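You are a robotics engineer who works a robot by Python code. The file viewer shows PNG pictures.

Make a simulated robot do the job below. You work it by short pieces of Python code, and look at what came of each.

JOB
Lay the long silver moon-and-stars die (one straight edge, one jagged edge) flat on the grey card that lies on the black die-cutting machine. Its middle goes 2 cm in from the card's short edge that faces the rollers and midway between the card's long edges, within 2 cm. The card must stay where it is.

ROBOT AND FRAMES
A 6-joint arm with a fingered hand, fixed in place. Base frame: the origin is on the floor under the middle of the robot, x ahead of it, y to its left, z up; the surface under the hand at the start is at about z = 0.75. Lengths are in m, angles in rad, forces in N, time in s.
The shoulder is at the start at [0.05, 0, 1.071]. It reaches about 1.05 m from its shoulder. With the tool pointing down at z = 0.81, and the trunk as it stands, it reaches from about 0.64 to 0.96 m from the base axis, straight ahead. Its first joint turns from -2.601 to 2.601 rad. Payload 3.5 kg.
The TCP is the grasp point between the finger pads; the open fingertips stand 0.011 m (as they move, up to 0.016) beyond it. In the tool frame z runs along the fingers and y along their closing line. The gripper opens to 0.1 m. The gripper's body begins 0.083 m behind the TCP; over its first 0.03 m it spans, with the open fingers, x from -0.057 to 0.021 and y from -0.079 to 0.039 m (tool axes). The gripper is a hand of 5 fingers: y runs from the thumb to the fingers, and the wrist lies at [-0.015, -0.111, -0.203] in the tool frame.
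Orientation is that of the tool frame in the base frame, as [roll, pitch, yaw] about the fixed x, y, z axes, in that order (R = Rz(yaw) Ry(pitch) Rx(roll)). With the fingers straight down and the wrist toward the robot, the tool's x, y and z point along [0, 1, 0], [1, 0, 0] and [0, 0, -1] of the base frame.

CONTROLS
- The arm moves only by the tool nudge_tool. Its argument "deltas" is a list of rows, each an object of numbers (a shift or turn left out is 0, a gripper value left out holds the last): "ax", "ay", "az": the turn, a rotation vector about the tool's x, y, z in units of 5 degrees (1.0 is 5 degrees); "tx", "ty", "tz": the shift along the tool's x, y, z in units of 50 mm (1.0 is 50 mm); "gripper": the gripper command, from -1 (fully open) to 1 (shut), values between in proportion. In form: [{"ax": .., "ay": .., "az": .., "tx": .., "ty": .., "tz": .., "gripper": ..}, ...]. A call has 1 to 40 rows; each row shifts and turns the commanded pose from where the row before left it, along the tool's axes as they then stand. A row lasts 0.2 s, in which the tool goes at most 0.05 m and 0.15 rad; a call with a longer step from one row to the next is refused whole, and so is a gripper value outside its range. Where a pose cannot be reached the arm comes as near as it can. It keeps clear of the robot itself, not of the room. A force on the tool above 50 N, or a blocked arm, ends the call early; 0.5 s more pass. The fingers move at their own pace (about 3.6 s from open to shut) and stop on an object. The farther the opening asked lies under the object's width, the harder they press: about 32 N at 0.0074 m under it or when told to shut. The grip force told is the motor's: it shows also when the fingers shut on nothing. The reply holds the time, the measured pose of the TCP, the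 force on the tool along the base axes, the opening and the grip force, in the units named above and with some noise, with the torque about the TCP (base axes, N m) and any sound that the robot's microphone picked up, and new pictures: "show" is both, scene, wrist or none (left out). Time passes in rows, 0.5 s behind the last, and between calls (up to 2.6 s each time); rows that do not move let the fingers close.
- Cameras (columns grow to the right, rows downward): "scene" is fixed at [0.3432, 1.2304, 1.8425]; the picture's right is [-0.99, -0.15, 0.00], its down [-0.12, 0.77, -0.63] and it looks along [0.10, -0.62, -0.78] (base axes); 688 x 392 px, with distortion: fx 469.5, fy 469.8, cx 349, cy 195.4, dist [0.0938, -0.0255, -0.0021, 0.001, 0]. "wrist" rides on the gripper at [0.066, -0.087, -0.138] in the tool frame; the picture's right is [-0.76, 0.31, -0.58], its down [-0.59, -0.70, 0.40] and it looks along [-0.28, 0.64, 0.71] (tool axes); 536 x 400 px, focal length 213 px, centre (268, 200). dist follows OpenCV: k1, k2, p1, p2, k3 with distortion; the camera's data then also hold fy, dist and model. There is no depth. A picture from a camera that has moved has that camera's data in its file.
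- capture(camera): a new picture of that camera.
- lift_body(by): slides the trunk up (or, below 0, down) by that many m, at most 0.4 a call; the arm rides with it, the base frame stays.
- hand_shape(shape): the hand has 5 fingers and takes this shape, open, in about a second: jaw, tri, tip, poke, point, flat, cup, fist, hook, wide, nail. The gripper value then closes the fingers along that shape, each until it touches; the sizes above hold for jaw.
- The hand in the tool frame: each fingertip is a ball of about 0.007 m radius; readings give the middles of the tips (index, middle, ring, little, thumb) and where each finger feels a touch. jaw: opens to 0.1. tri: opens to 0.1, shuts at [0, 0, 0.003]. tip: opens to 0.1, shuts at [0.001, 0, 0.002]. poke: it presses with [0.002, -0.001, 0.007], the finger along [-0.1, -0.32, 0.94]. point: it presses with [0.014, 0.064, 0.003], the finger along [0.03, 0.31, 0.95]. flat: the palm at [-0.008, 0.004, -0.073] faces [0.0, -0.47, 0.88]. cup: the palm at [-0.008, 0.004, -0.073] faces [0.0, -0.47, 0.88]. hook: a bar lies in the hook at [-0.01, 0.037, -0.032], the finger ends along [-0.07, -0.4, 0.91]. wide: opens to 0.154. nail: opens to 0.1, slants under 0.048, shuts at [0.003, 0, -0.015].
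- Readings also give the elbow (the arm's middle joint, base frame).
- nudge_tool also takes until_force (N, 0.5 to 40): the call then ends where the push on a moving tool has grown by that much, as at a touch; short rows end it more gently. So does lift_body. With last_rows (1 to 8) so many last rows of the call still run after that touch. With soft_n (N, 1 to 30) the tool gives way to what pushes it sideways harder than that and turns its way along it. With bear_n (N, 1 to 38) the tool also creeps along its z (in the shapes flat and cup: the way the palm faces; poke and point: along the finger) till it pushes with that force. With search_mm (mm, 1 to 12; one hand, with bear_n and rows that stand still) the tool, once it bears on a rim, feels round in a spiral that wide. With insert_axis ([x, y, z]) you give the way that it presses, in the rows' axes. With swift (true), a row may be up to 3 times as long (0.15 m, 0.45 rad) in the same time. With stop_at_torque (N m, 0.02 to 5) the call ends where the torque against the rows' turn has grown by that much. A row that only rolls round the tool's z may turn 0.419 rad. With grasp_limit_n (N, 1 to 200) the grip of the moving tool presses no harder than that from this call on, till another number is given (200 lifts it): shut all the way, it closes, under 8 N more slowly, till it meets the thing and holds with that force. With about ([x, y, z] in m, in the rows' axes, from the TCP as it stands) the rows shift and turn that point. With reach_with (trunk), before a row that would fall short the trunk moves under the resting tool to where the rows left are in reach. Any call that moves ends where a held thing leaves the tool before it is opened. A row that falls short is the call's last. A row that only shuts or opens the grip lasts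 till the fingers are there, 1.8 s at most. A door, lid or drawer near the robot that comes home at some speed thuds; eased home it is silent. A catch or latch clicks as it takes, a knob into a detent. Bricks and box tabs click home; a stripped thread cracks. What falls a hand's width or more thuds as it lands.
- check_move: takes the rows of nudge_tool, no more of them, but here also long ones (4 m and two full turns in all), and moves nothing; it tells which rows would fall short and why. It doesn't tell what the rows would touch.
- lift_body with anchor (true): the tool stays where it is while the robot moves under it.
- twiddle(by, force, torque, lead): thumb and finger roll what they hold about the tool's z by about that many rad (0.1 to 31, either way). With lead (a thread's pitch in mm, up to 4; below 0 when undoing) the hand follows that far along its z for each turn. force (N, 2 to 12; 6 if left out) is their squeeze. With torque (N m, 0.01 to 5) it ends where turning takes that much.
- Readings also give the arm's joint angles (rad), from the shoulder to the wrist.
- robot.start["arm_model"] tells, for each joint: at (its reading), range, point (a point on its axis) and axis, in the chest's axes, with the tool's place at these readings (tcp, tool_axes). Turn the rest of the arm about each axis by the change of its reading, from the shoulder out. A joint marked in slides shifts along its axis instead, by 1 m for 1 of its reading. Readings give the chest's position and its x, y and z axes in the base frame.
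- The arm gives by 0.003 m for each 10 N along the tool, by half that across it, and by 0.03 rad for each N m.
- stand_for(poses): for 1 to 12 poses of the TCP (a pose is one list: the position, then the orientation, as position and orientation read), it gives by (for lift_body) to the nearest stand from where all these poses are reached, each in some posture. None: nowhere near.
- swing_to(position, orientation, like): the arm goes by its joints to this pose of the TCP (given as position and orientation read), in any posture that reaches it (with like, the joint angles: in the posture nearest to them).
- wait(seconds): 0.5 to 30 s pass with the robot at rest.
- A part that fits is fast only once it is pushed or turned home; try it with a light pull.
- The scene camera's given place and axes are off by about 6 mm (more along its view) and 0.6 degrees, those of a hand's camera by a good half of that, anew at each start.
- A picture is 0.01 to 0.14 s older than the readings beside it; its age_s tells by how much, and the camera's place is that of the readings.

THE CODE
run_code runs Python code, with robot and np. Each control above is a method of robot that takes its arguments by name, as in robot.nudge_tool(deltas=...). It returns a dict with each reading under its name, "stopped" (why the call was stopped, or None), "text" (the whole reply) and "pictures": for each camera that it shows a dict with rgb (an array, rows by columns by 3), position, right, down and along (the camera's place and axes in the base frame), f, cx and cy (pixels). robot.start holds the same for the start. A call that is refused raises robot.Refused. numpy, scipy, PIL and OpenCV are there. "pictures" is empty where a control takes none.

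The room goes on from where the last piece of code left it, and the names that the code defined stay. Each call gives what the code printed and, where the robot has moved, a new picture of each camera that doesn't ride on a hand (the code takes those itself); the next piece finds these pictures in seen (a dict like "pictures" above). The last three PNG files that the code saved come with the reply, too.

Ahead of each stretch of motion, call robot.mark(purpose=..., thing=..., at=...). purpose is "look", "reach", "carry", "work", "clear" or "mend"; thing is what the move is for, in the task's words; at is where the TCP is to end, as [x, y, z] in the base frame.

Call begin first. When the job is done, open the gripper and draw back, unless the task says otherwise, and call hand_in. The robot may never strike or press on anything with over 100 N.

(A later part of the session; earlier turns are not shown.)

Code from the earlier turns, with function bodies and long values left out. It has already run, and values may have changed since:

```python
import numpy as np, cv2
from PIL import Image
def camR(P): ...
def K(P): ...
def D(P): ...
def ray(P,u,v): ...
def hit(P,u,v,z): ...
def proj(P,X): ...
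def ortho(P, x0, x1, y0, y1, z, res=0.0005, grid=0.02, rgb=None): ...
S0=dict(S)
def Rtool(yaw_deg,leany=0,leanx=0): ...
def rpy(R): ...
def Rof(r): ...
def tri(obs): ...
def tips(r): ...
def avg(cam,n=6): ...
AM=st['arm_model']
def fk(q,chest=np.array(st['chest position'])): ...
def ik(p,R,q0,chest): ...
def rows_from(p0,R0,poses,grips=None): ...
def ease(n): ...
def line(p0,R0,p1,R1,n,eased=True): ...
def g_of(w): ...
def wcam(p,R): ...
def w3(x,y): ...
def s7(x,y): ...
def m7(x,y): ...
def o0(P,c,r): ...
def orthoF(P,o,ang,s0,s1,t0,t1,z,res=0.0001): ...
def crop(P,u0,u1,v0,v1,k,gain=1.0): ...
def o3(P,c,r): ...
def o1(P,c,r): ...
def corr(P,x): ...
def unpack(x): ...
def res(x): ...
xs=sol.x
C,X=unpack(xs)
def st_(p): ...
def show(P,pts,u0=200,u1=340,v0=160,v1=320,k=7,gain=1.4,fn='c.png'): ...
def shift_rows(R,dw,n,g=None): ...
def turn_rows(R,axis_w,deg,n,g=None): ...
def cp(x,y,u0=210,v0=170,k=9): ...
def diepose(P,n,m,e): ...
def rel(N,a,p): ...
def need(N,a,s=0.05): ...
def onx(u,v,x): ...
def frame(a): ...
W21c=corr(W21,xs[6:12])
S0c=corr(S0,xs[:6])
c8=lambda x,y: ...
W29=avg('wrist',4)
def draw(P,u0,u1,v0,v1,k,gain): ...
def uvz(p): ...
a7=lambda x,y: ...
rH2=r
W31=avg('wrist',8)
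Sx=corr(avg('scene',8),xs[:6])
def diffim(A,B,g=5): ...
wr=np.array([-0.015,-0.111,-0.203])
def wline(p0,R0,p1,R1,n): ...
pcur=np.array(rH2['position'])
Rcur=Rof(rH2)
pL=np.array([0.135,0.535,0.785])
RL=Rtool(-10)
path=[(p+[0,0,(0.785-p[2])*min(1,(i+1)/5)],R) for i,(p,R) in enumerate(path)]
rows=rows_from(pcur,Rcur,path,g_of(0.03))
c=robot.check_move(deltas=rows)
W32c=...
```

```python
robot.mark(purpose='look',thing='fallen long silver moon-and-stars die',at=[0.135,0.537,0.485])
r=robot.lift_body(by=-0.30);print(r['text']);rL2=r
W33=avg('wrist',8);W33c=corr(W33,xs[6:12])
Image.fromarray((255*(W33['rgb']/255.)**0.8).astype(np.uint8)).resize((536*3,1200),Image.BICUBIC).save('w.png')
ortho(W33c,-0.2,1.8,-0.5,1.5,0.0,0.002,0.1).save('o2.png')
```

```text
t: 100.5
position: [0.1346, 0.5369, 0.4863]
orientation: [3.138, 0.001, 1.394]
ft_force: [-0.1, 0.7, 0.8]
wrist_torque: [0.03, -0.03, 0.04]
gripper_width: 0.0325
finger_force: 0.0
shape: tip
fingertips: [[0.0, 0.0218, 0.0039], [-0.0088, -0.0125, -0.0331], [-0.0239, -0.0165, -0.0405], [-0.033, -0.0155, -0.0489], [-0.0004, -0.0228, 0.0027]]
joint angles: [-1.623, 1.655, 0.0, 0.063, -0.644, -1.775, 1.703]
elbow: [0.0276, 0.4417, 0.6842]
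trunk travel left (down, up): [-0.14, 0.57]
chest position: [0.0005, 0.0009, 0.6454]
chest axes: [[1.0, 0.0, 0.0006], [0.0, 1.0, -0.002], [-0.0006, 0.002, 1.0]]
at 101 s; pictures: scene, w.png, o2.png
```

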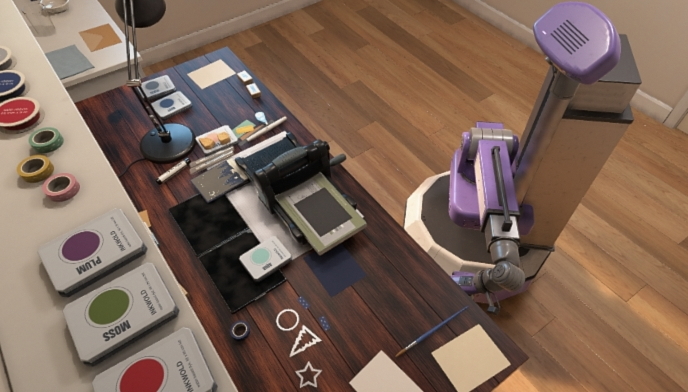

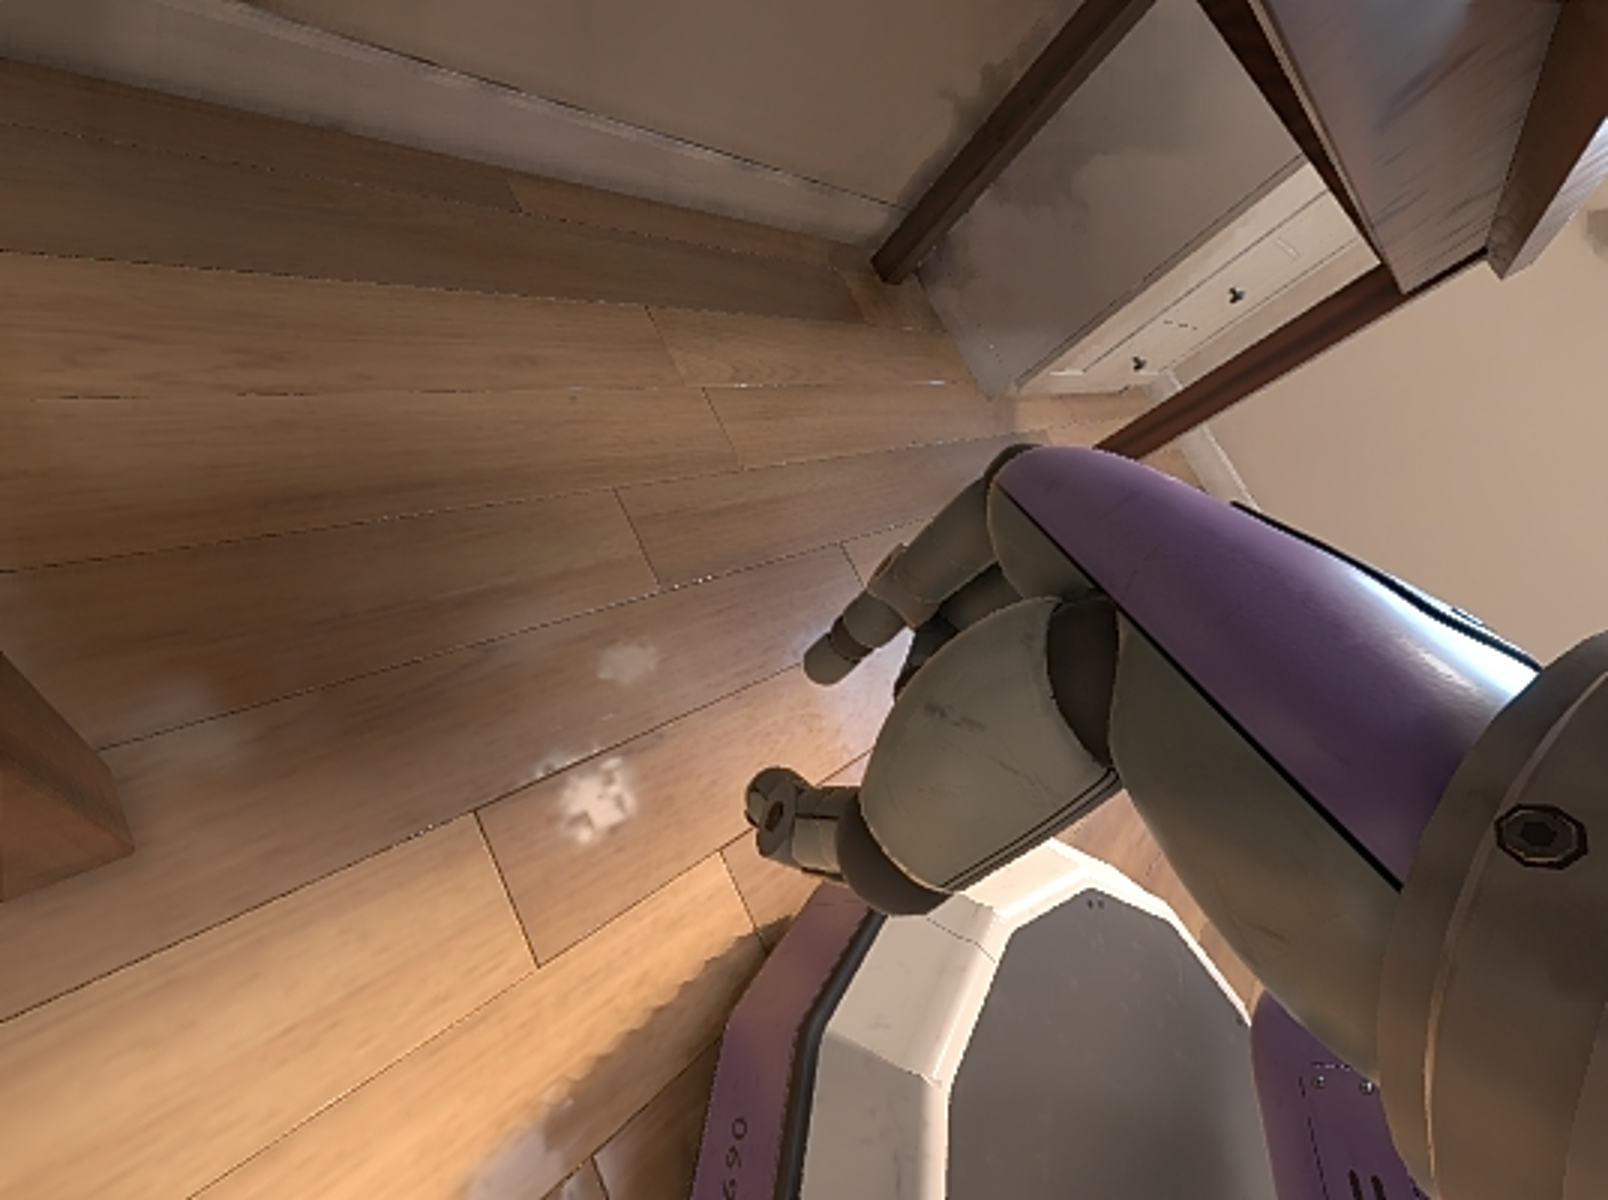

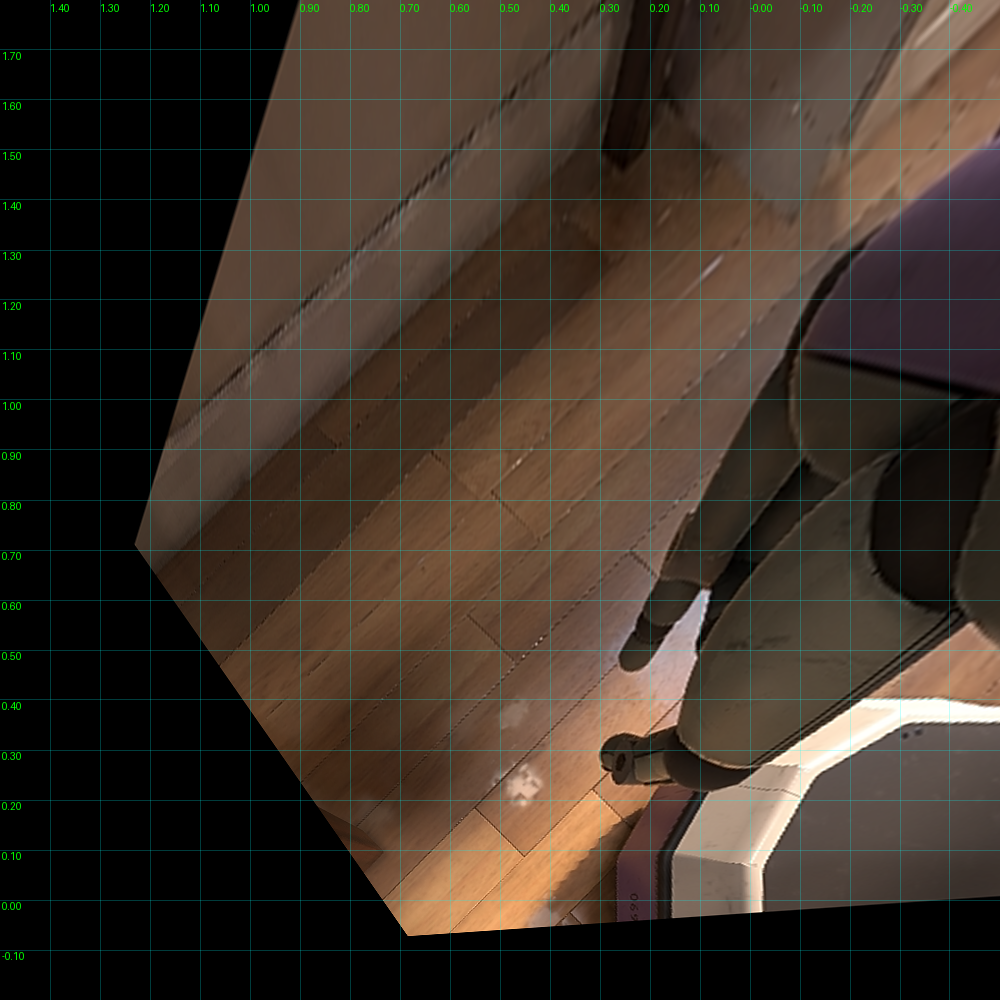

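```python
def enh(P,k=3):
    A=P['rgb'].astype(np.float32)+4;B=cv2.medianBlur(P['rgb'],31).astype(np.float32)+4
    return Image.fromarray(np.clip(128+450*np.log(A/B),0,255).astype(np.uint8)).resize((P['rgb'].shape[1]*k,P['rgb'].shape[0]*k),Image.BICUBIC)
enh(W33).save('a.png')
pcur=np.array(rL2['position']);Rcur=Rof(rL2)
RL=Rtool(55);w1=np.array([0.035,0.51,0.66]);pL=w1-RL@wr
path=wline(pcur,Rcur,pL,RL,11);rows=rows_from(pcur,Rcur,path)
c=robot.check_move(deltas=rows);print(pL,c['text'])
if 'every row' in c['text']:
    robot.mark(purpose='look',thing='fallen long silver moon-and-stars die',at=pL.tolist())
    r=robot.nudge_tool(deltas=rows);print(r['text']);rL3=r
    W34=avg('wrist',8);W34c=corr(W34,xs[6:12])
    Image.fromarray((255*(W34['rgb']/255.)**0.8).astype(np.uint8)).resize((536*3,1200),Image.BICUBIC).save('w.png')
    ortho(W34c,-0.7,1.3,0,2.0,0.0,0.002,0.1).save('o2.png')
```

```text
[0.0863797  0.60952952 0.457     ] every row is in reach
fingertips at the last pose, as now bent (base frame): [[0.099, 0.628, 0.452], [0.087, 0.595, 0.489], [0.097, 0.583, 0.497], [0.104, 0.578, 0.505], [0.073, 0.591, 0.453]]
t: 103.1
position: [0.0863, 0.6091, 0.4572]
orientation: [3.141, 0.002, 2.535]
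ft_force: [0.0, -0.5, -0.3]
wrist_torque: [0.03, -0.01, 0.01]
gripper_width: 0.0325
finger_force: 0.0
shape: tip
fingertips: [[0.0, 0.0218, 0.0039], [-0.0088, -0.0125, -0.0331], [-0.0239, -0.0165, -0.0405], [-0.033, -0.0155, -0.0489], [-0.0004, -0.0228, 0.0027]]
joint angles: [-1.599, 1.6, 0.0, 0.028, -0.415, -1.089, 0.731]
elbow: [0.0402, 0.4073, 0.6592]
joints allow a turn about the tool's z of: [1.571, -2.618]
trunk travel left (down, up): [-0.14, 0.57]
chest position: [-0.0005, 0.0005, 0.6463]
chest axes: [[1.0, 0.0, 0.0006], [0.0, 1.0, -0.0019], [-0.0006, 0.0019, 1.0]]
at 103 s; pictures: scene, a.png, w.png, o2.png
```

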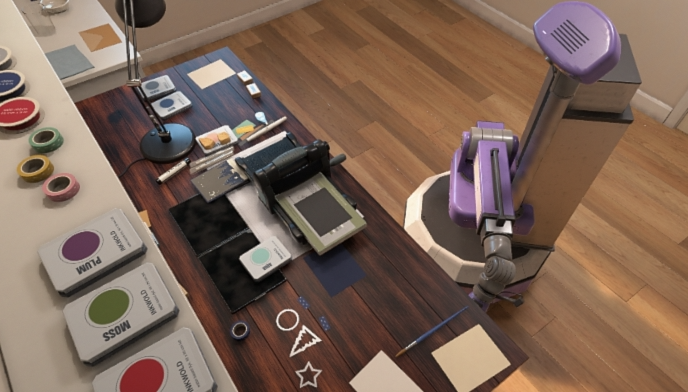

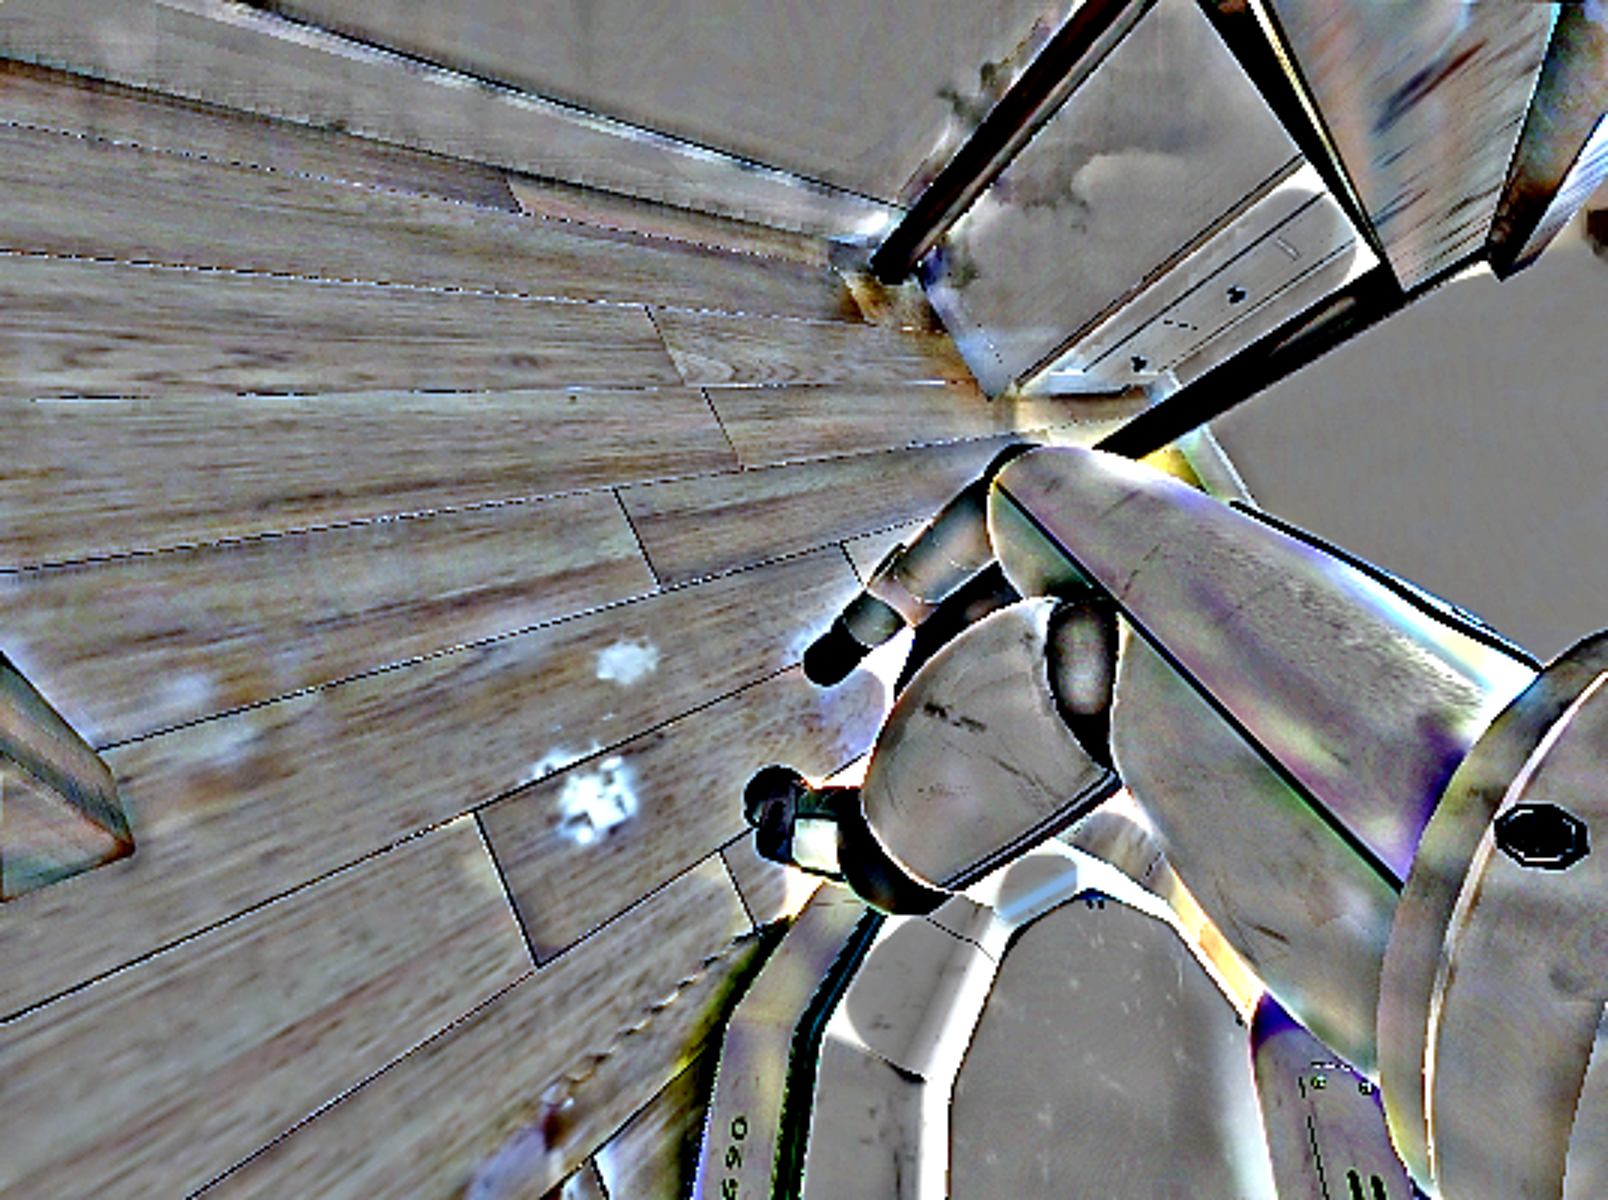

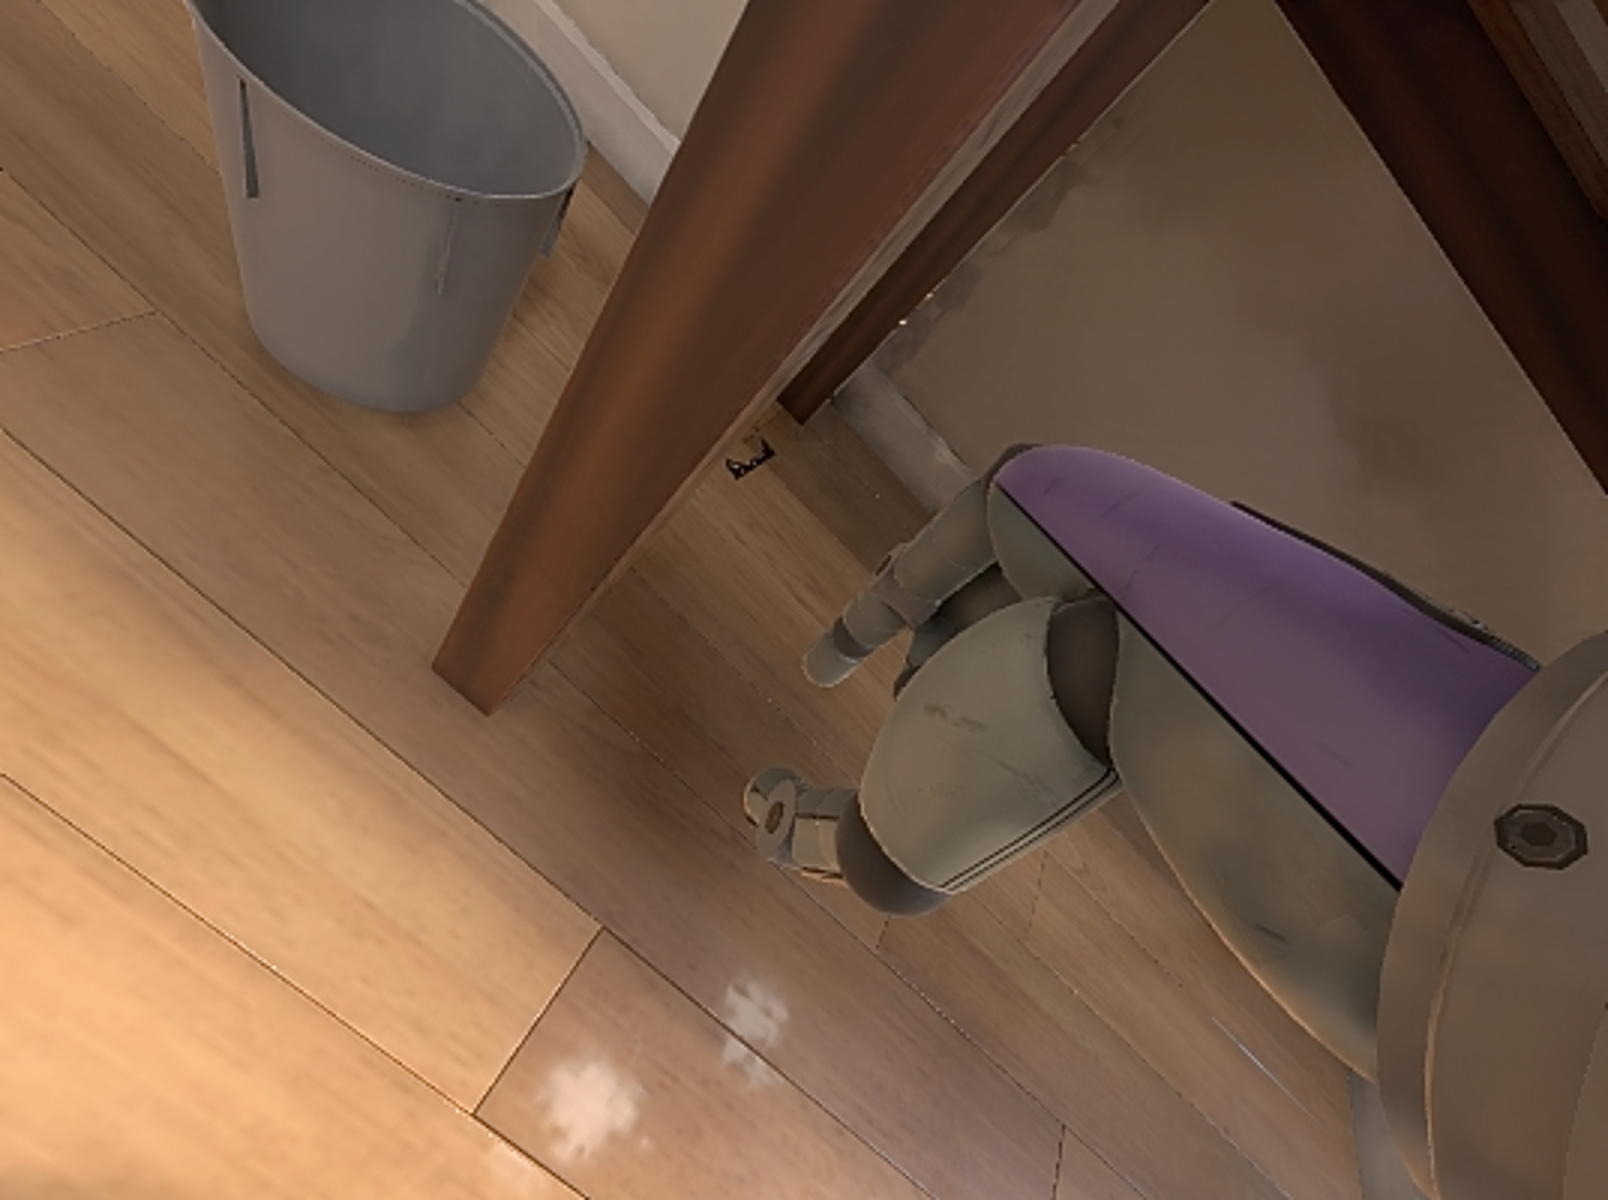

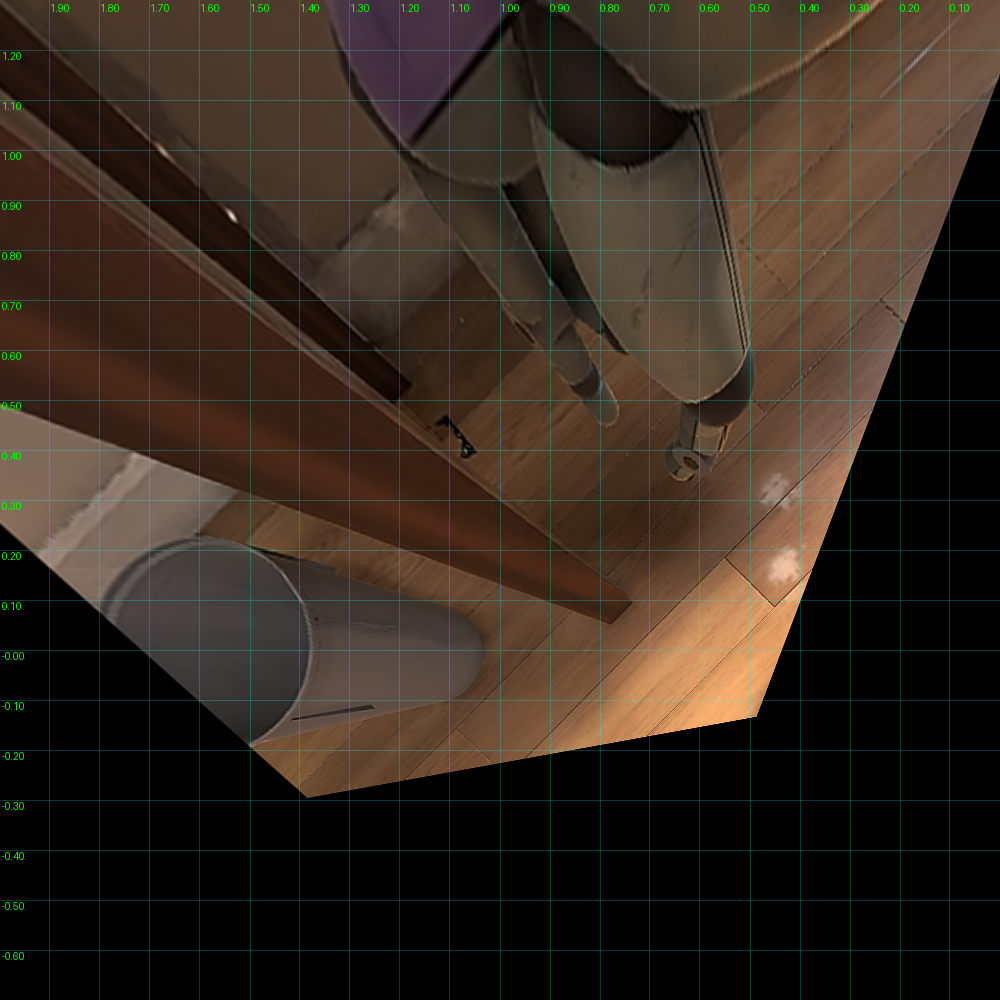

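```python
W35=avg('wrist',20);W35c=corr(W35,xs[6:12])
g=(255*(W35['rgb']/255.)**0.6).astype(np.uint8)
ortho(W35c,0.33,0.56,0.99,1.22,0.0,0.0003,0.02,rgb=g).save('o2.png')
Image.fromarray(crop(dict(rgb=g),230,275,128,168,20,1)).save('c.png')
Pw=np.array(AM['point']);Lmax=np.linalg.norm(Pw[5]-Pw[1]+np.array(AM['axis'][3])*(0.33161-AM['at'][3]));print('wrist max',Lmax)
hs=rL3['chest position'][2]+rL3['trunk travel left (down, up)'][0]
for nm,tp in (('point',[0.014,0.064,0.003]),('flat',[0,0.109,-0.02]),('brush .20 along z',[0,0,0.203]),('brush .21',[0,0,0.213])):
    L=Lmax+np.linalg.norm(np.array(tp)-wr);print(nm,L,np.sqrt(L*L-hs*hs))
for px in ((736,480),(773,454),(726,460),(762,440)):
    p=hit(W35c,*w3(*px),0);print(p.round(3),np.hypot(p[0]-.049,p[1]))
b0=hit(W21c,394/2-.5,98/2-.5,0.754);b1=hit(W3c if 'W3c' in dir() else C['W3'],*w3(722,388),0.754);print(b0,b1,np.linalg.norm(b1-b0))
print(robot.stand_for(poses=[[0.39,1.055,0.01]+rpy(Rtool(72,0,-35))])['text'])
```

```text
wrist max 0.8115388833005857
point 1.0833881062165247 0.9578048332992624
flat 1.098094288065528 0.9744082180904156
brush .20 along z 1.2327063084417045 1.123932895181903
brush .21 1.24235438905682 1.1345063851776
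[0.396 1.048 0.   ] 1.1035344693690763
[0.466 1.108 0.   ] 1.1837068896951874
[0.385 1.077 0.   ] 1.1279126019099959
[0.451 1.128 0.   ] 1.1973770675985853
[0.14039026 0.67664421 0.754     ] [0.30119857 0.83555973 0.754     ] 0.22608284910048015
by: None
at 103 s; pictures: scene, o2.png, c.png
```

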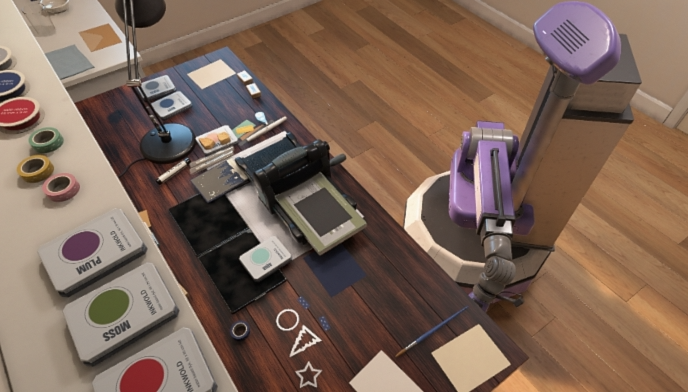

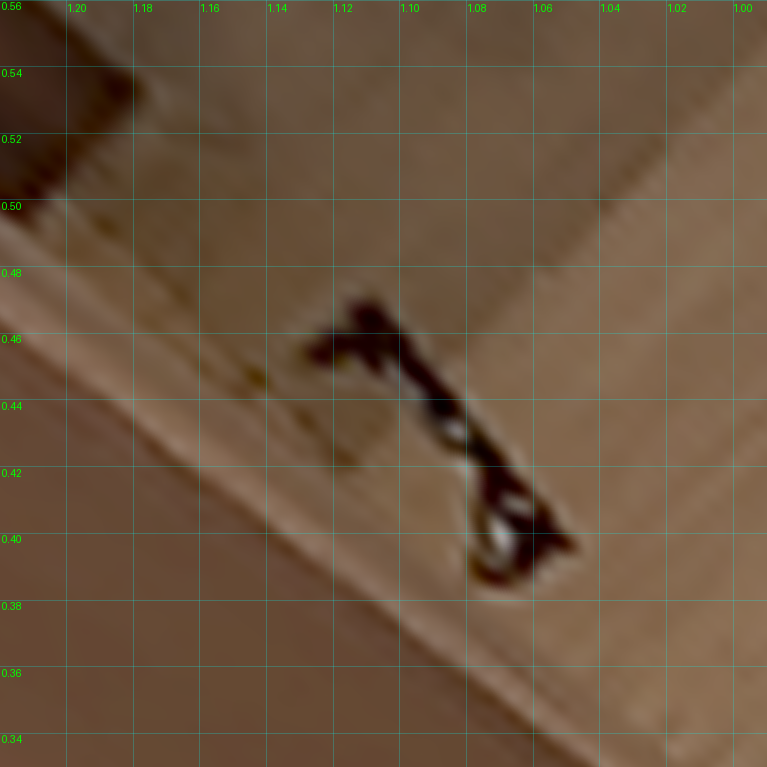

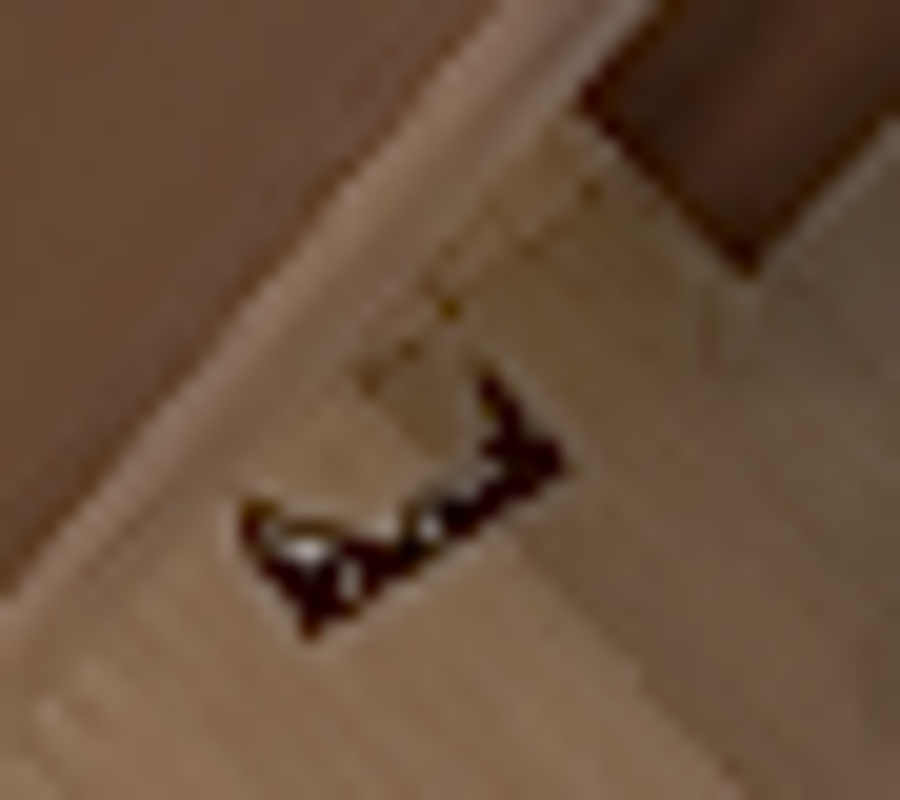

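```python
def cur(r): return np.array(r['position']),Rof(r)
def go(r,p1,R1,n,g=None,w=False,**kw):
    p0,R0=cur(r);path=(wline if w else line)(p0,R0,np.array(p1),R1,n)
    rows=rows_from(p0,R0,path,g);c=robot.check_move(deltas=rows)
    assert 'every row' in c['text'],c['text']
    return robot.nudge_tool(deltas=rows,**kw)
def brief(r):
    print({k:r.get(k) for k in('t','position','ft_force','gripper_width','finger_force','touch','joint angles','stopped','heard') if r.get(k) is not None})
db=(b1-b0)/np.linalg.norm(b1-b0);pb=b0+0.06*db
robot.mark(purpose='mend',thing='paintbrush, to rake in the fallen die',at=[pb[0],pb[1],0.761])
RB_=Rtool(130)
r=go(rL3,np.array([0.07,0.50,0.675])-RB_@wr,RB_,13,g_of(0.022),w=True);brief(r)
r=robot.lift_body(by=0.33);brief(r)
RB_=Rtool(134.7)
r=go(r,[pb[0],pb[1],0.785],RB_,9);brief(r);rB1=r
W36=avg('wrist');W36c=corr(W36,xs[6:12])
Image.fromarray(W36['rgb']).resize((536*2,800),Image.BICUBIC).save('w.png')
Image.fromarray(np.vstack([np.clip(orthoF(P,b0[:2],44.7,-.02,.25,-.015,.015,0.7535,0.0002)*1.6,0,255).astype(np.uint8) for P in (W36c,W32c,W21c,C['W3'],S0c)])).save('o.png')
```

```text
{'t': 106.4, 'position': [-0.0133, 0.576, 0.4724], 'ft_force': [-0.4, 0.6, 0.3], 'gripper_width': 0.0212, 'finger_force': 0.0, 'joint angles': [-1.529, 1.628, 0.0, 0.019, 0.461, -1.154, -0.824]}
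{'t': 110.6, 'position': [-0.0125, 0.576, 0.8016], 'ft_force': [0.9, -0.5, 0.6], 'gripper_width': 0.0212, 'finger_force': 0.2, 'joint angles': [-1.529, 1.635, 0.0, 0.019, 0.461, -1.159, -0.82]}
{'t': 112.9, 'position': [0.182, 0.7187, 0.7836], 'ft_force': [0.1, 0.7, -0.1], 'gripper_width': 0.0212, 'finger_force': 0.1, 'joint angles': [-1.244, 1.595, 0.0, 0.206, 0.585, -1.323, -1.175]}
at 113 s; pictures: scene, w.png, o.png
```

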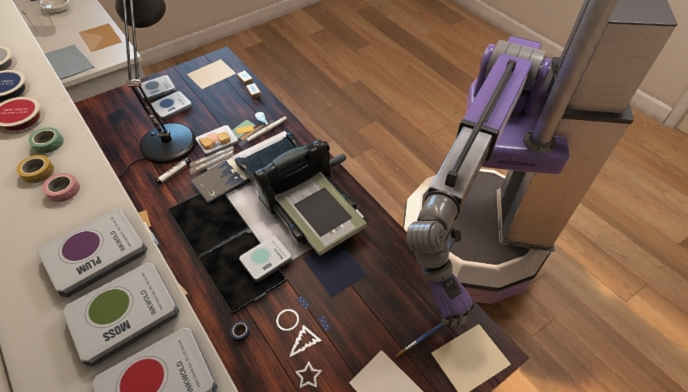

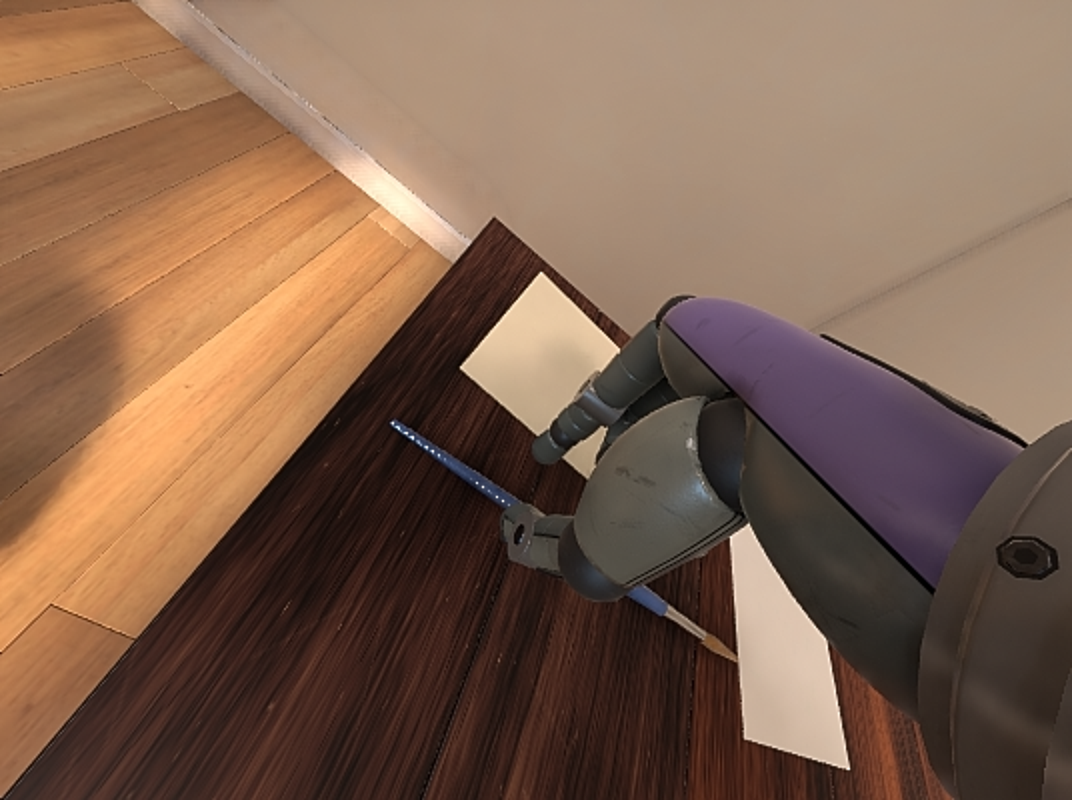

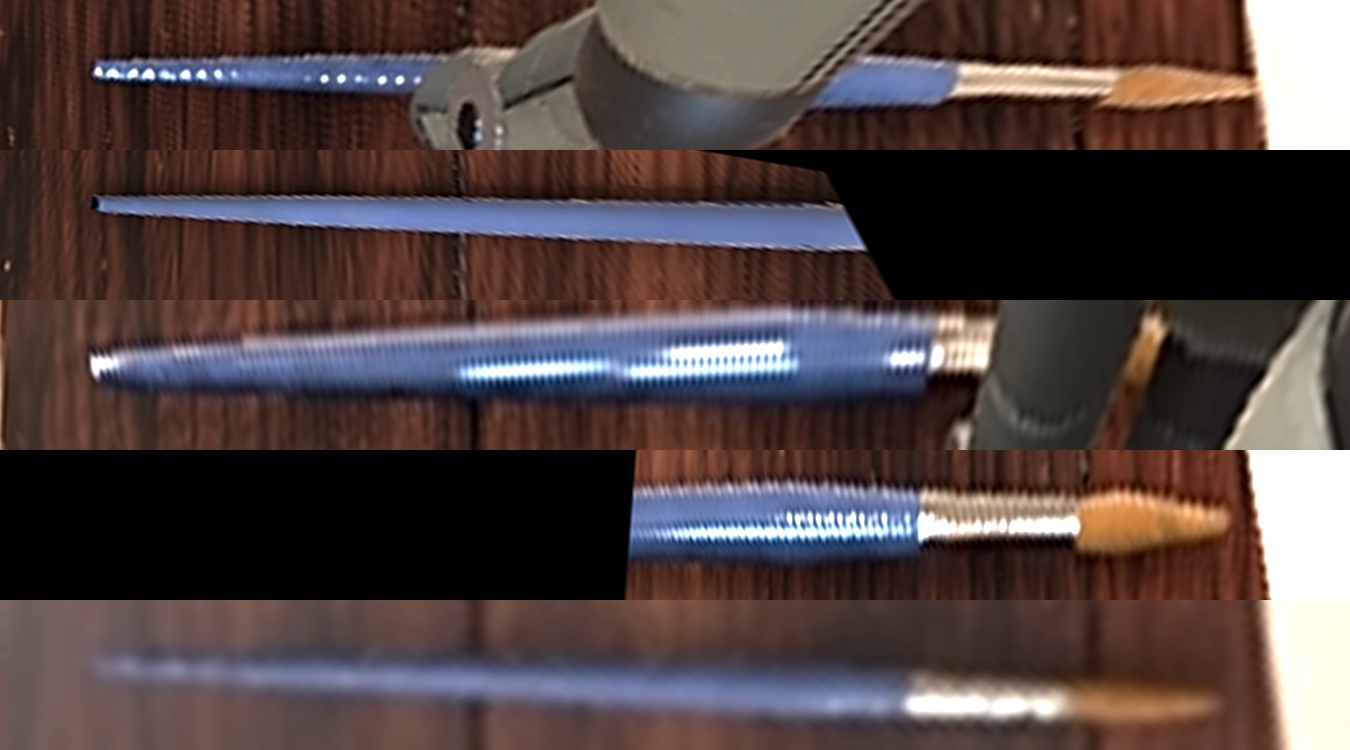

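```python
r=robot.nudge_tool(deltas=shift_rows(RB_,[0,0,-0.006],3)+shift_rows(RB_,[0,0,-0.0012],4),until_force=2);brief(r)
r=robot.nudge_tool(deltas=[{'gripper':1.0}]*2,grasp_limit_n=3);print(r['text']);rB2=r
W37=avg('wrist');W37c=corr(W37,xs[6:12])
show(W37c,[],190,320,180,310,7,1.7)
```

```text
{'t': 115.5, 'position': [0.1832, 0.7204, 0.7627], 'ft_force': [-0.9, -0.2, 0.4], 'gripper_width': 0.0212, 'finger_force': 0.1, 'touch': [None, None, None, None, [0.0034, -0.021, 0.0114]], 'joint angles': [-1.243, 1.564, 0.0, 0.208, 0.588, -1.297, -1.192], 'stopped': "stopped in row 7: the force on the tool changed by as much as was asked; the commanded pose now lies on the row's line, as far along as the tool got"}
t: 119.7
position: [0.1834, 0.7201, 0.763]
orientation: [-3.134, -0.002, -2.361]
ft_force: [0.8, -1.1, 1.6]
mean force: [0.45, -0.04, 1.77]
wrist_torque: [-0.04, 0.0, 0.03]
gripper_width: 0.0
finger_force: 3.0
shape: tip
fingertips: [[0.0024, 0.0039, 0.0005], [-0.0086, -0.0109, -0.0336], [-0.0238, -0.0172, -0.0422], [-0.0332, -0.0162, -0.0498], [0.0003, -0.0078, 0.0032]]
touch: [[0.0019, -0.0003, 0.0063], -, -, -, [0.0029, -0.0057, 0.0096]]
joint angles: [-1.243, 1.564, 0.0, 0.208, 0.588, -1.297, -1.192]
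elbow: [0.2381, 0.5562, 0.9686]
joints allow a turn about the tool's z of: [3.142, -1.222]
trunk travel left (down, up): [-0.468, 0.242]
chest position: [0.0002, 0.0037, 0.9733]
chest axes: [[1.0, 0.0, 0.0001], [0.0, 1.0, -0.0021], [-0.0001, 0.0021, 1.0]]
at 120 s; pictures: scene, c.png
```

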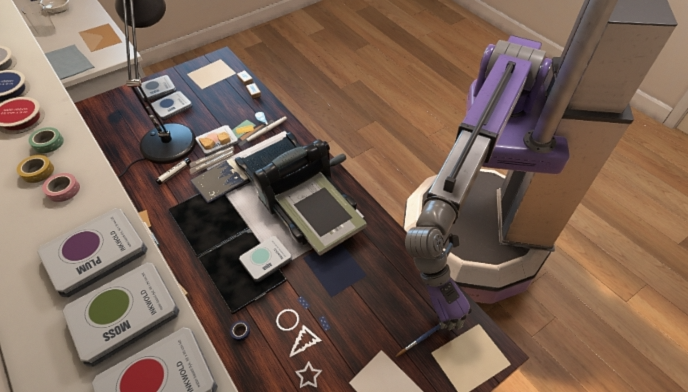

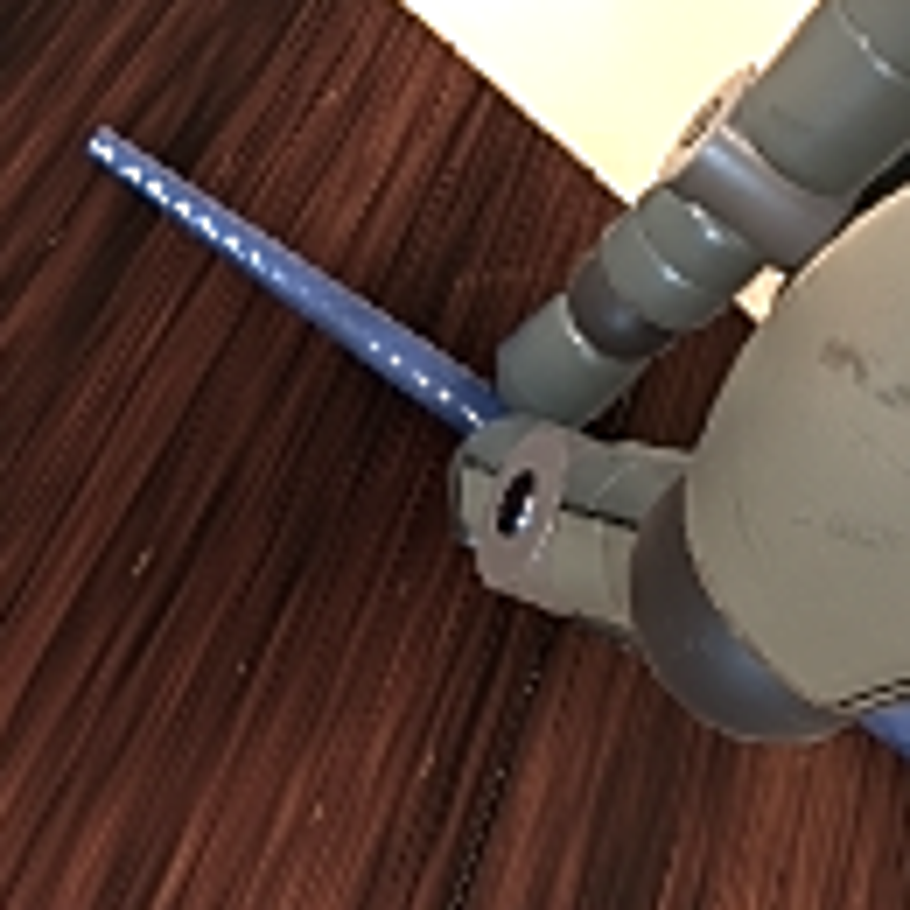

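```python
r=robot.nudge_tool(deltas=[{}]+shift_rows(RB_,-0.004*frame(50)[0],4),bear_n=2.5);print(r['text']);rB3=r
W38=avg('wrist');W38c=corr(W38,xs[6:12]);Sx=corr(avg('scene'),xs[:6])
Image.fromarray(np.vstack([np.clip(orthoF(P,b0[:2],44.7,-.04,.25,-.02,.02,0.7535,0.00022)*1.6,0,255).astype(np.uint8) for P in (W36c,W37c,W38c,S0c,Sx)])).save('o.png')
```

```text
t: 121.1
position: [0.1738, 0.7079, 0.7624]
orientation: [-3.136, 0.0, -2.361]
ft_force: [0.3, 1.0, 3.4]
wrist_torque: [-0.03, -0.01, 0.01]
gripper_width: 0.0
finger_force: 2.7
shape: tip
fingertips: [[0.0024, 0.0039, 0.0005], [-0.009, -0.0122, -0.0372], [-0.0229, -0.0189, -0.0477], [-0.0322, -0.0167, -0.0557], [-0.0003, -0.0062, 0.0026]]
joint angles: [-1.251, 1.564, 0.0, 0.192, 0.586, -1.292, -1.187]
elbow: [0.2295, 0.543, 0.9708]
joints allow a turn about the tool's z of: [3.142, -1.222]
trunk travel left (down, up): [-0.468, 0.242]
chest position: [0.0002, 0.0036, 0.9734]
chest axes: [[1.0, 0.0, 0.0001], [0.0, 1.0, -0.0021], [-0.0001, 0.0021, 1.0]]
at 121 s; pictures: scene, o.png
```

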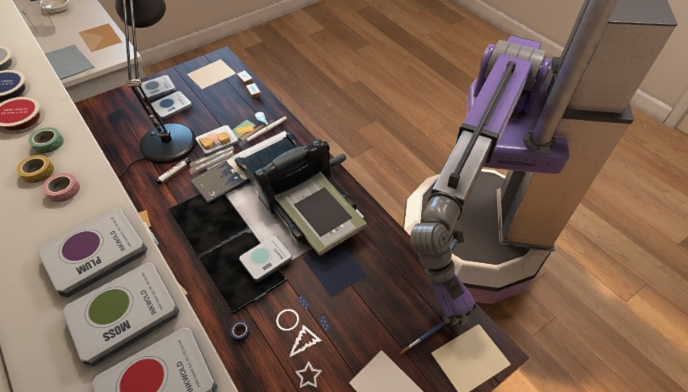

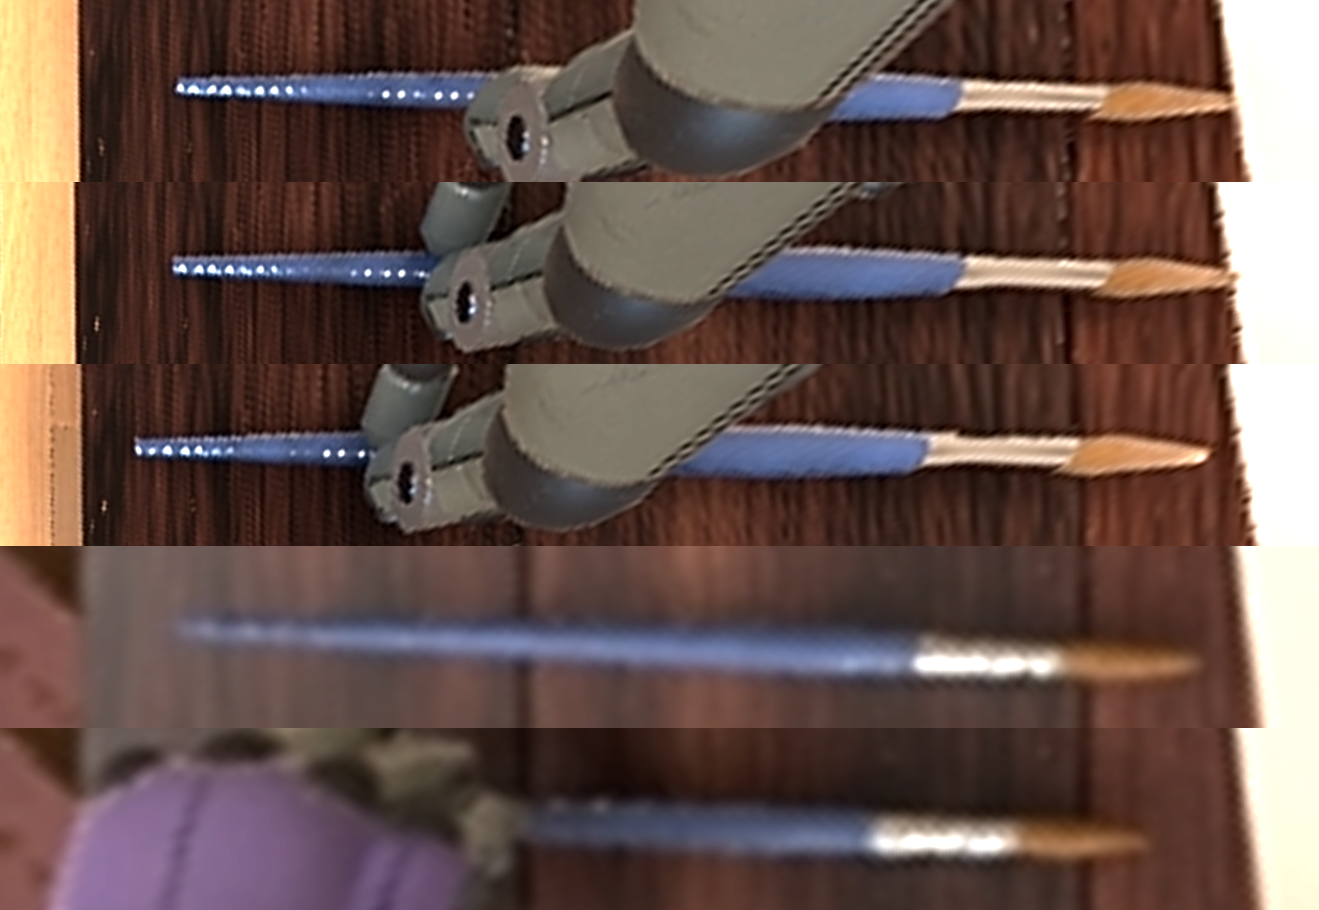

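```python
p0_,R0_=cur(rB3)
r=go(rB3,p0_-0.04*frame(70)[0],Rtool(141,0,4),10,bear_n=2.0);print(r['text']);rB4=r
W39=avg('wrist');W39c=corr(W39,xs[6:12]);Sx=corr(avg('scene'),xs[:6])
Image.fromarray(np.hstack([np.array(ortho(P,0.08,0.32,0.59,0.83,0.754,0.00035,0.02,rgb=np.clip(P['rgb']*1.6,0,255).astype(np.uint8))) for P in (Sx,W39c)])).save('o2.png')
```

```text
t: 123.8
position: [0.158, 0.6701, 0.7627]
orientation: [-3.078, -0.003, -2.254]
ft_force: [0.2, 0.0, 0.3]
wrist_torque: [0.01, 0.02, -0.01]
gripper_width: 0.0032
finger_force: 2.8
shape: tip
fingertips: [[0.0021, 0.0059, 0.0009], [-0.0088, -0.0119, -0.035], [-0.0229, -0.0163, -0.0408], [-0.0328, -0.0159, -0.0495], [0.0004, -0.0068, 0.0027]]
joint angles: [-1.265, 1.573, 0.0, 0.168, 0.552, -1.37, -1.25]
elbow: [0.2141, 0.5225, 0.9718]
joints allow a turn about the tool's z of: [3.142, -1.047]
trunk travel left (down, up): [-0.468, 0.242]
chest position: [0.0001, 0.0037, 0.9733]
chest axes: [[1.0, 0.0, 0.0002], [0.0, 1.0, -0.0022], [-0.0002, 0.0022, 1.0]]
at 124 s; pictures: scene, o2.png
```

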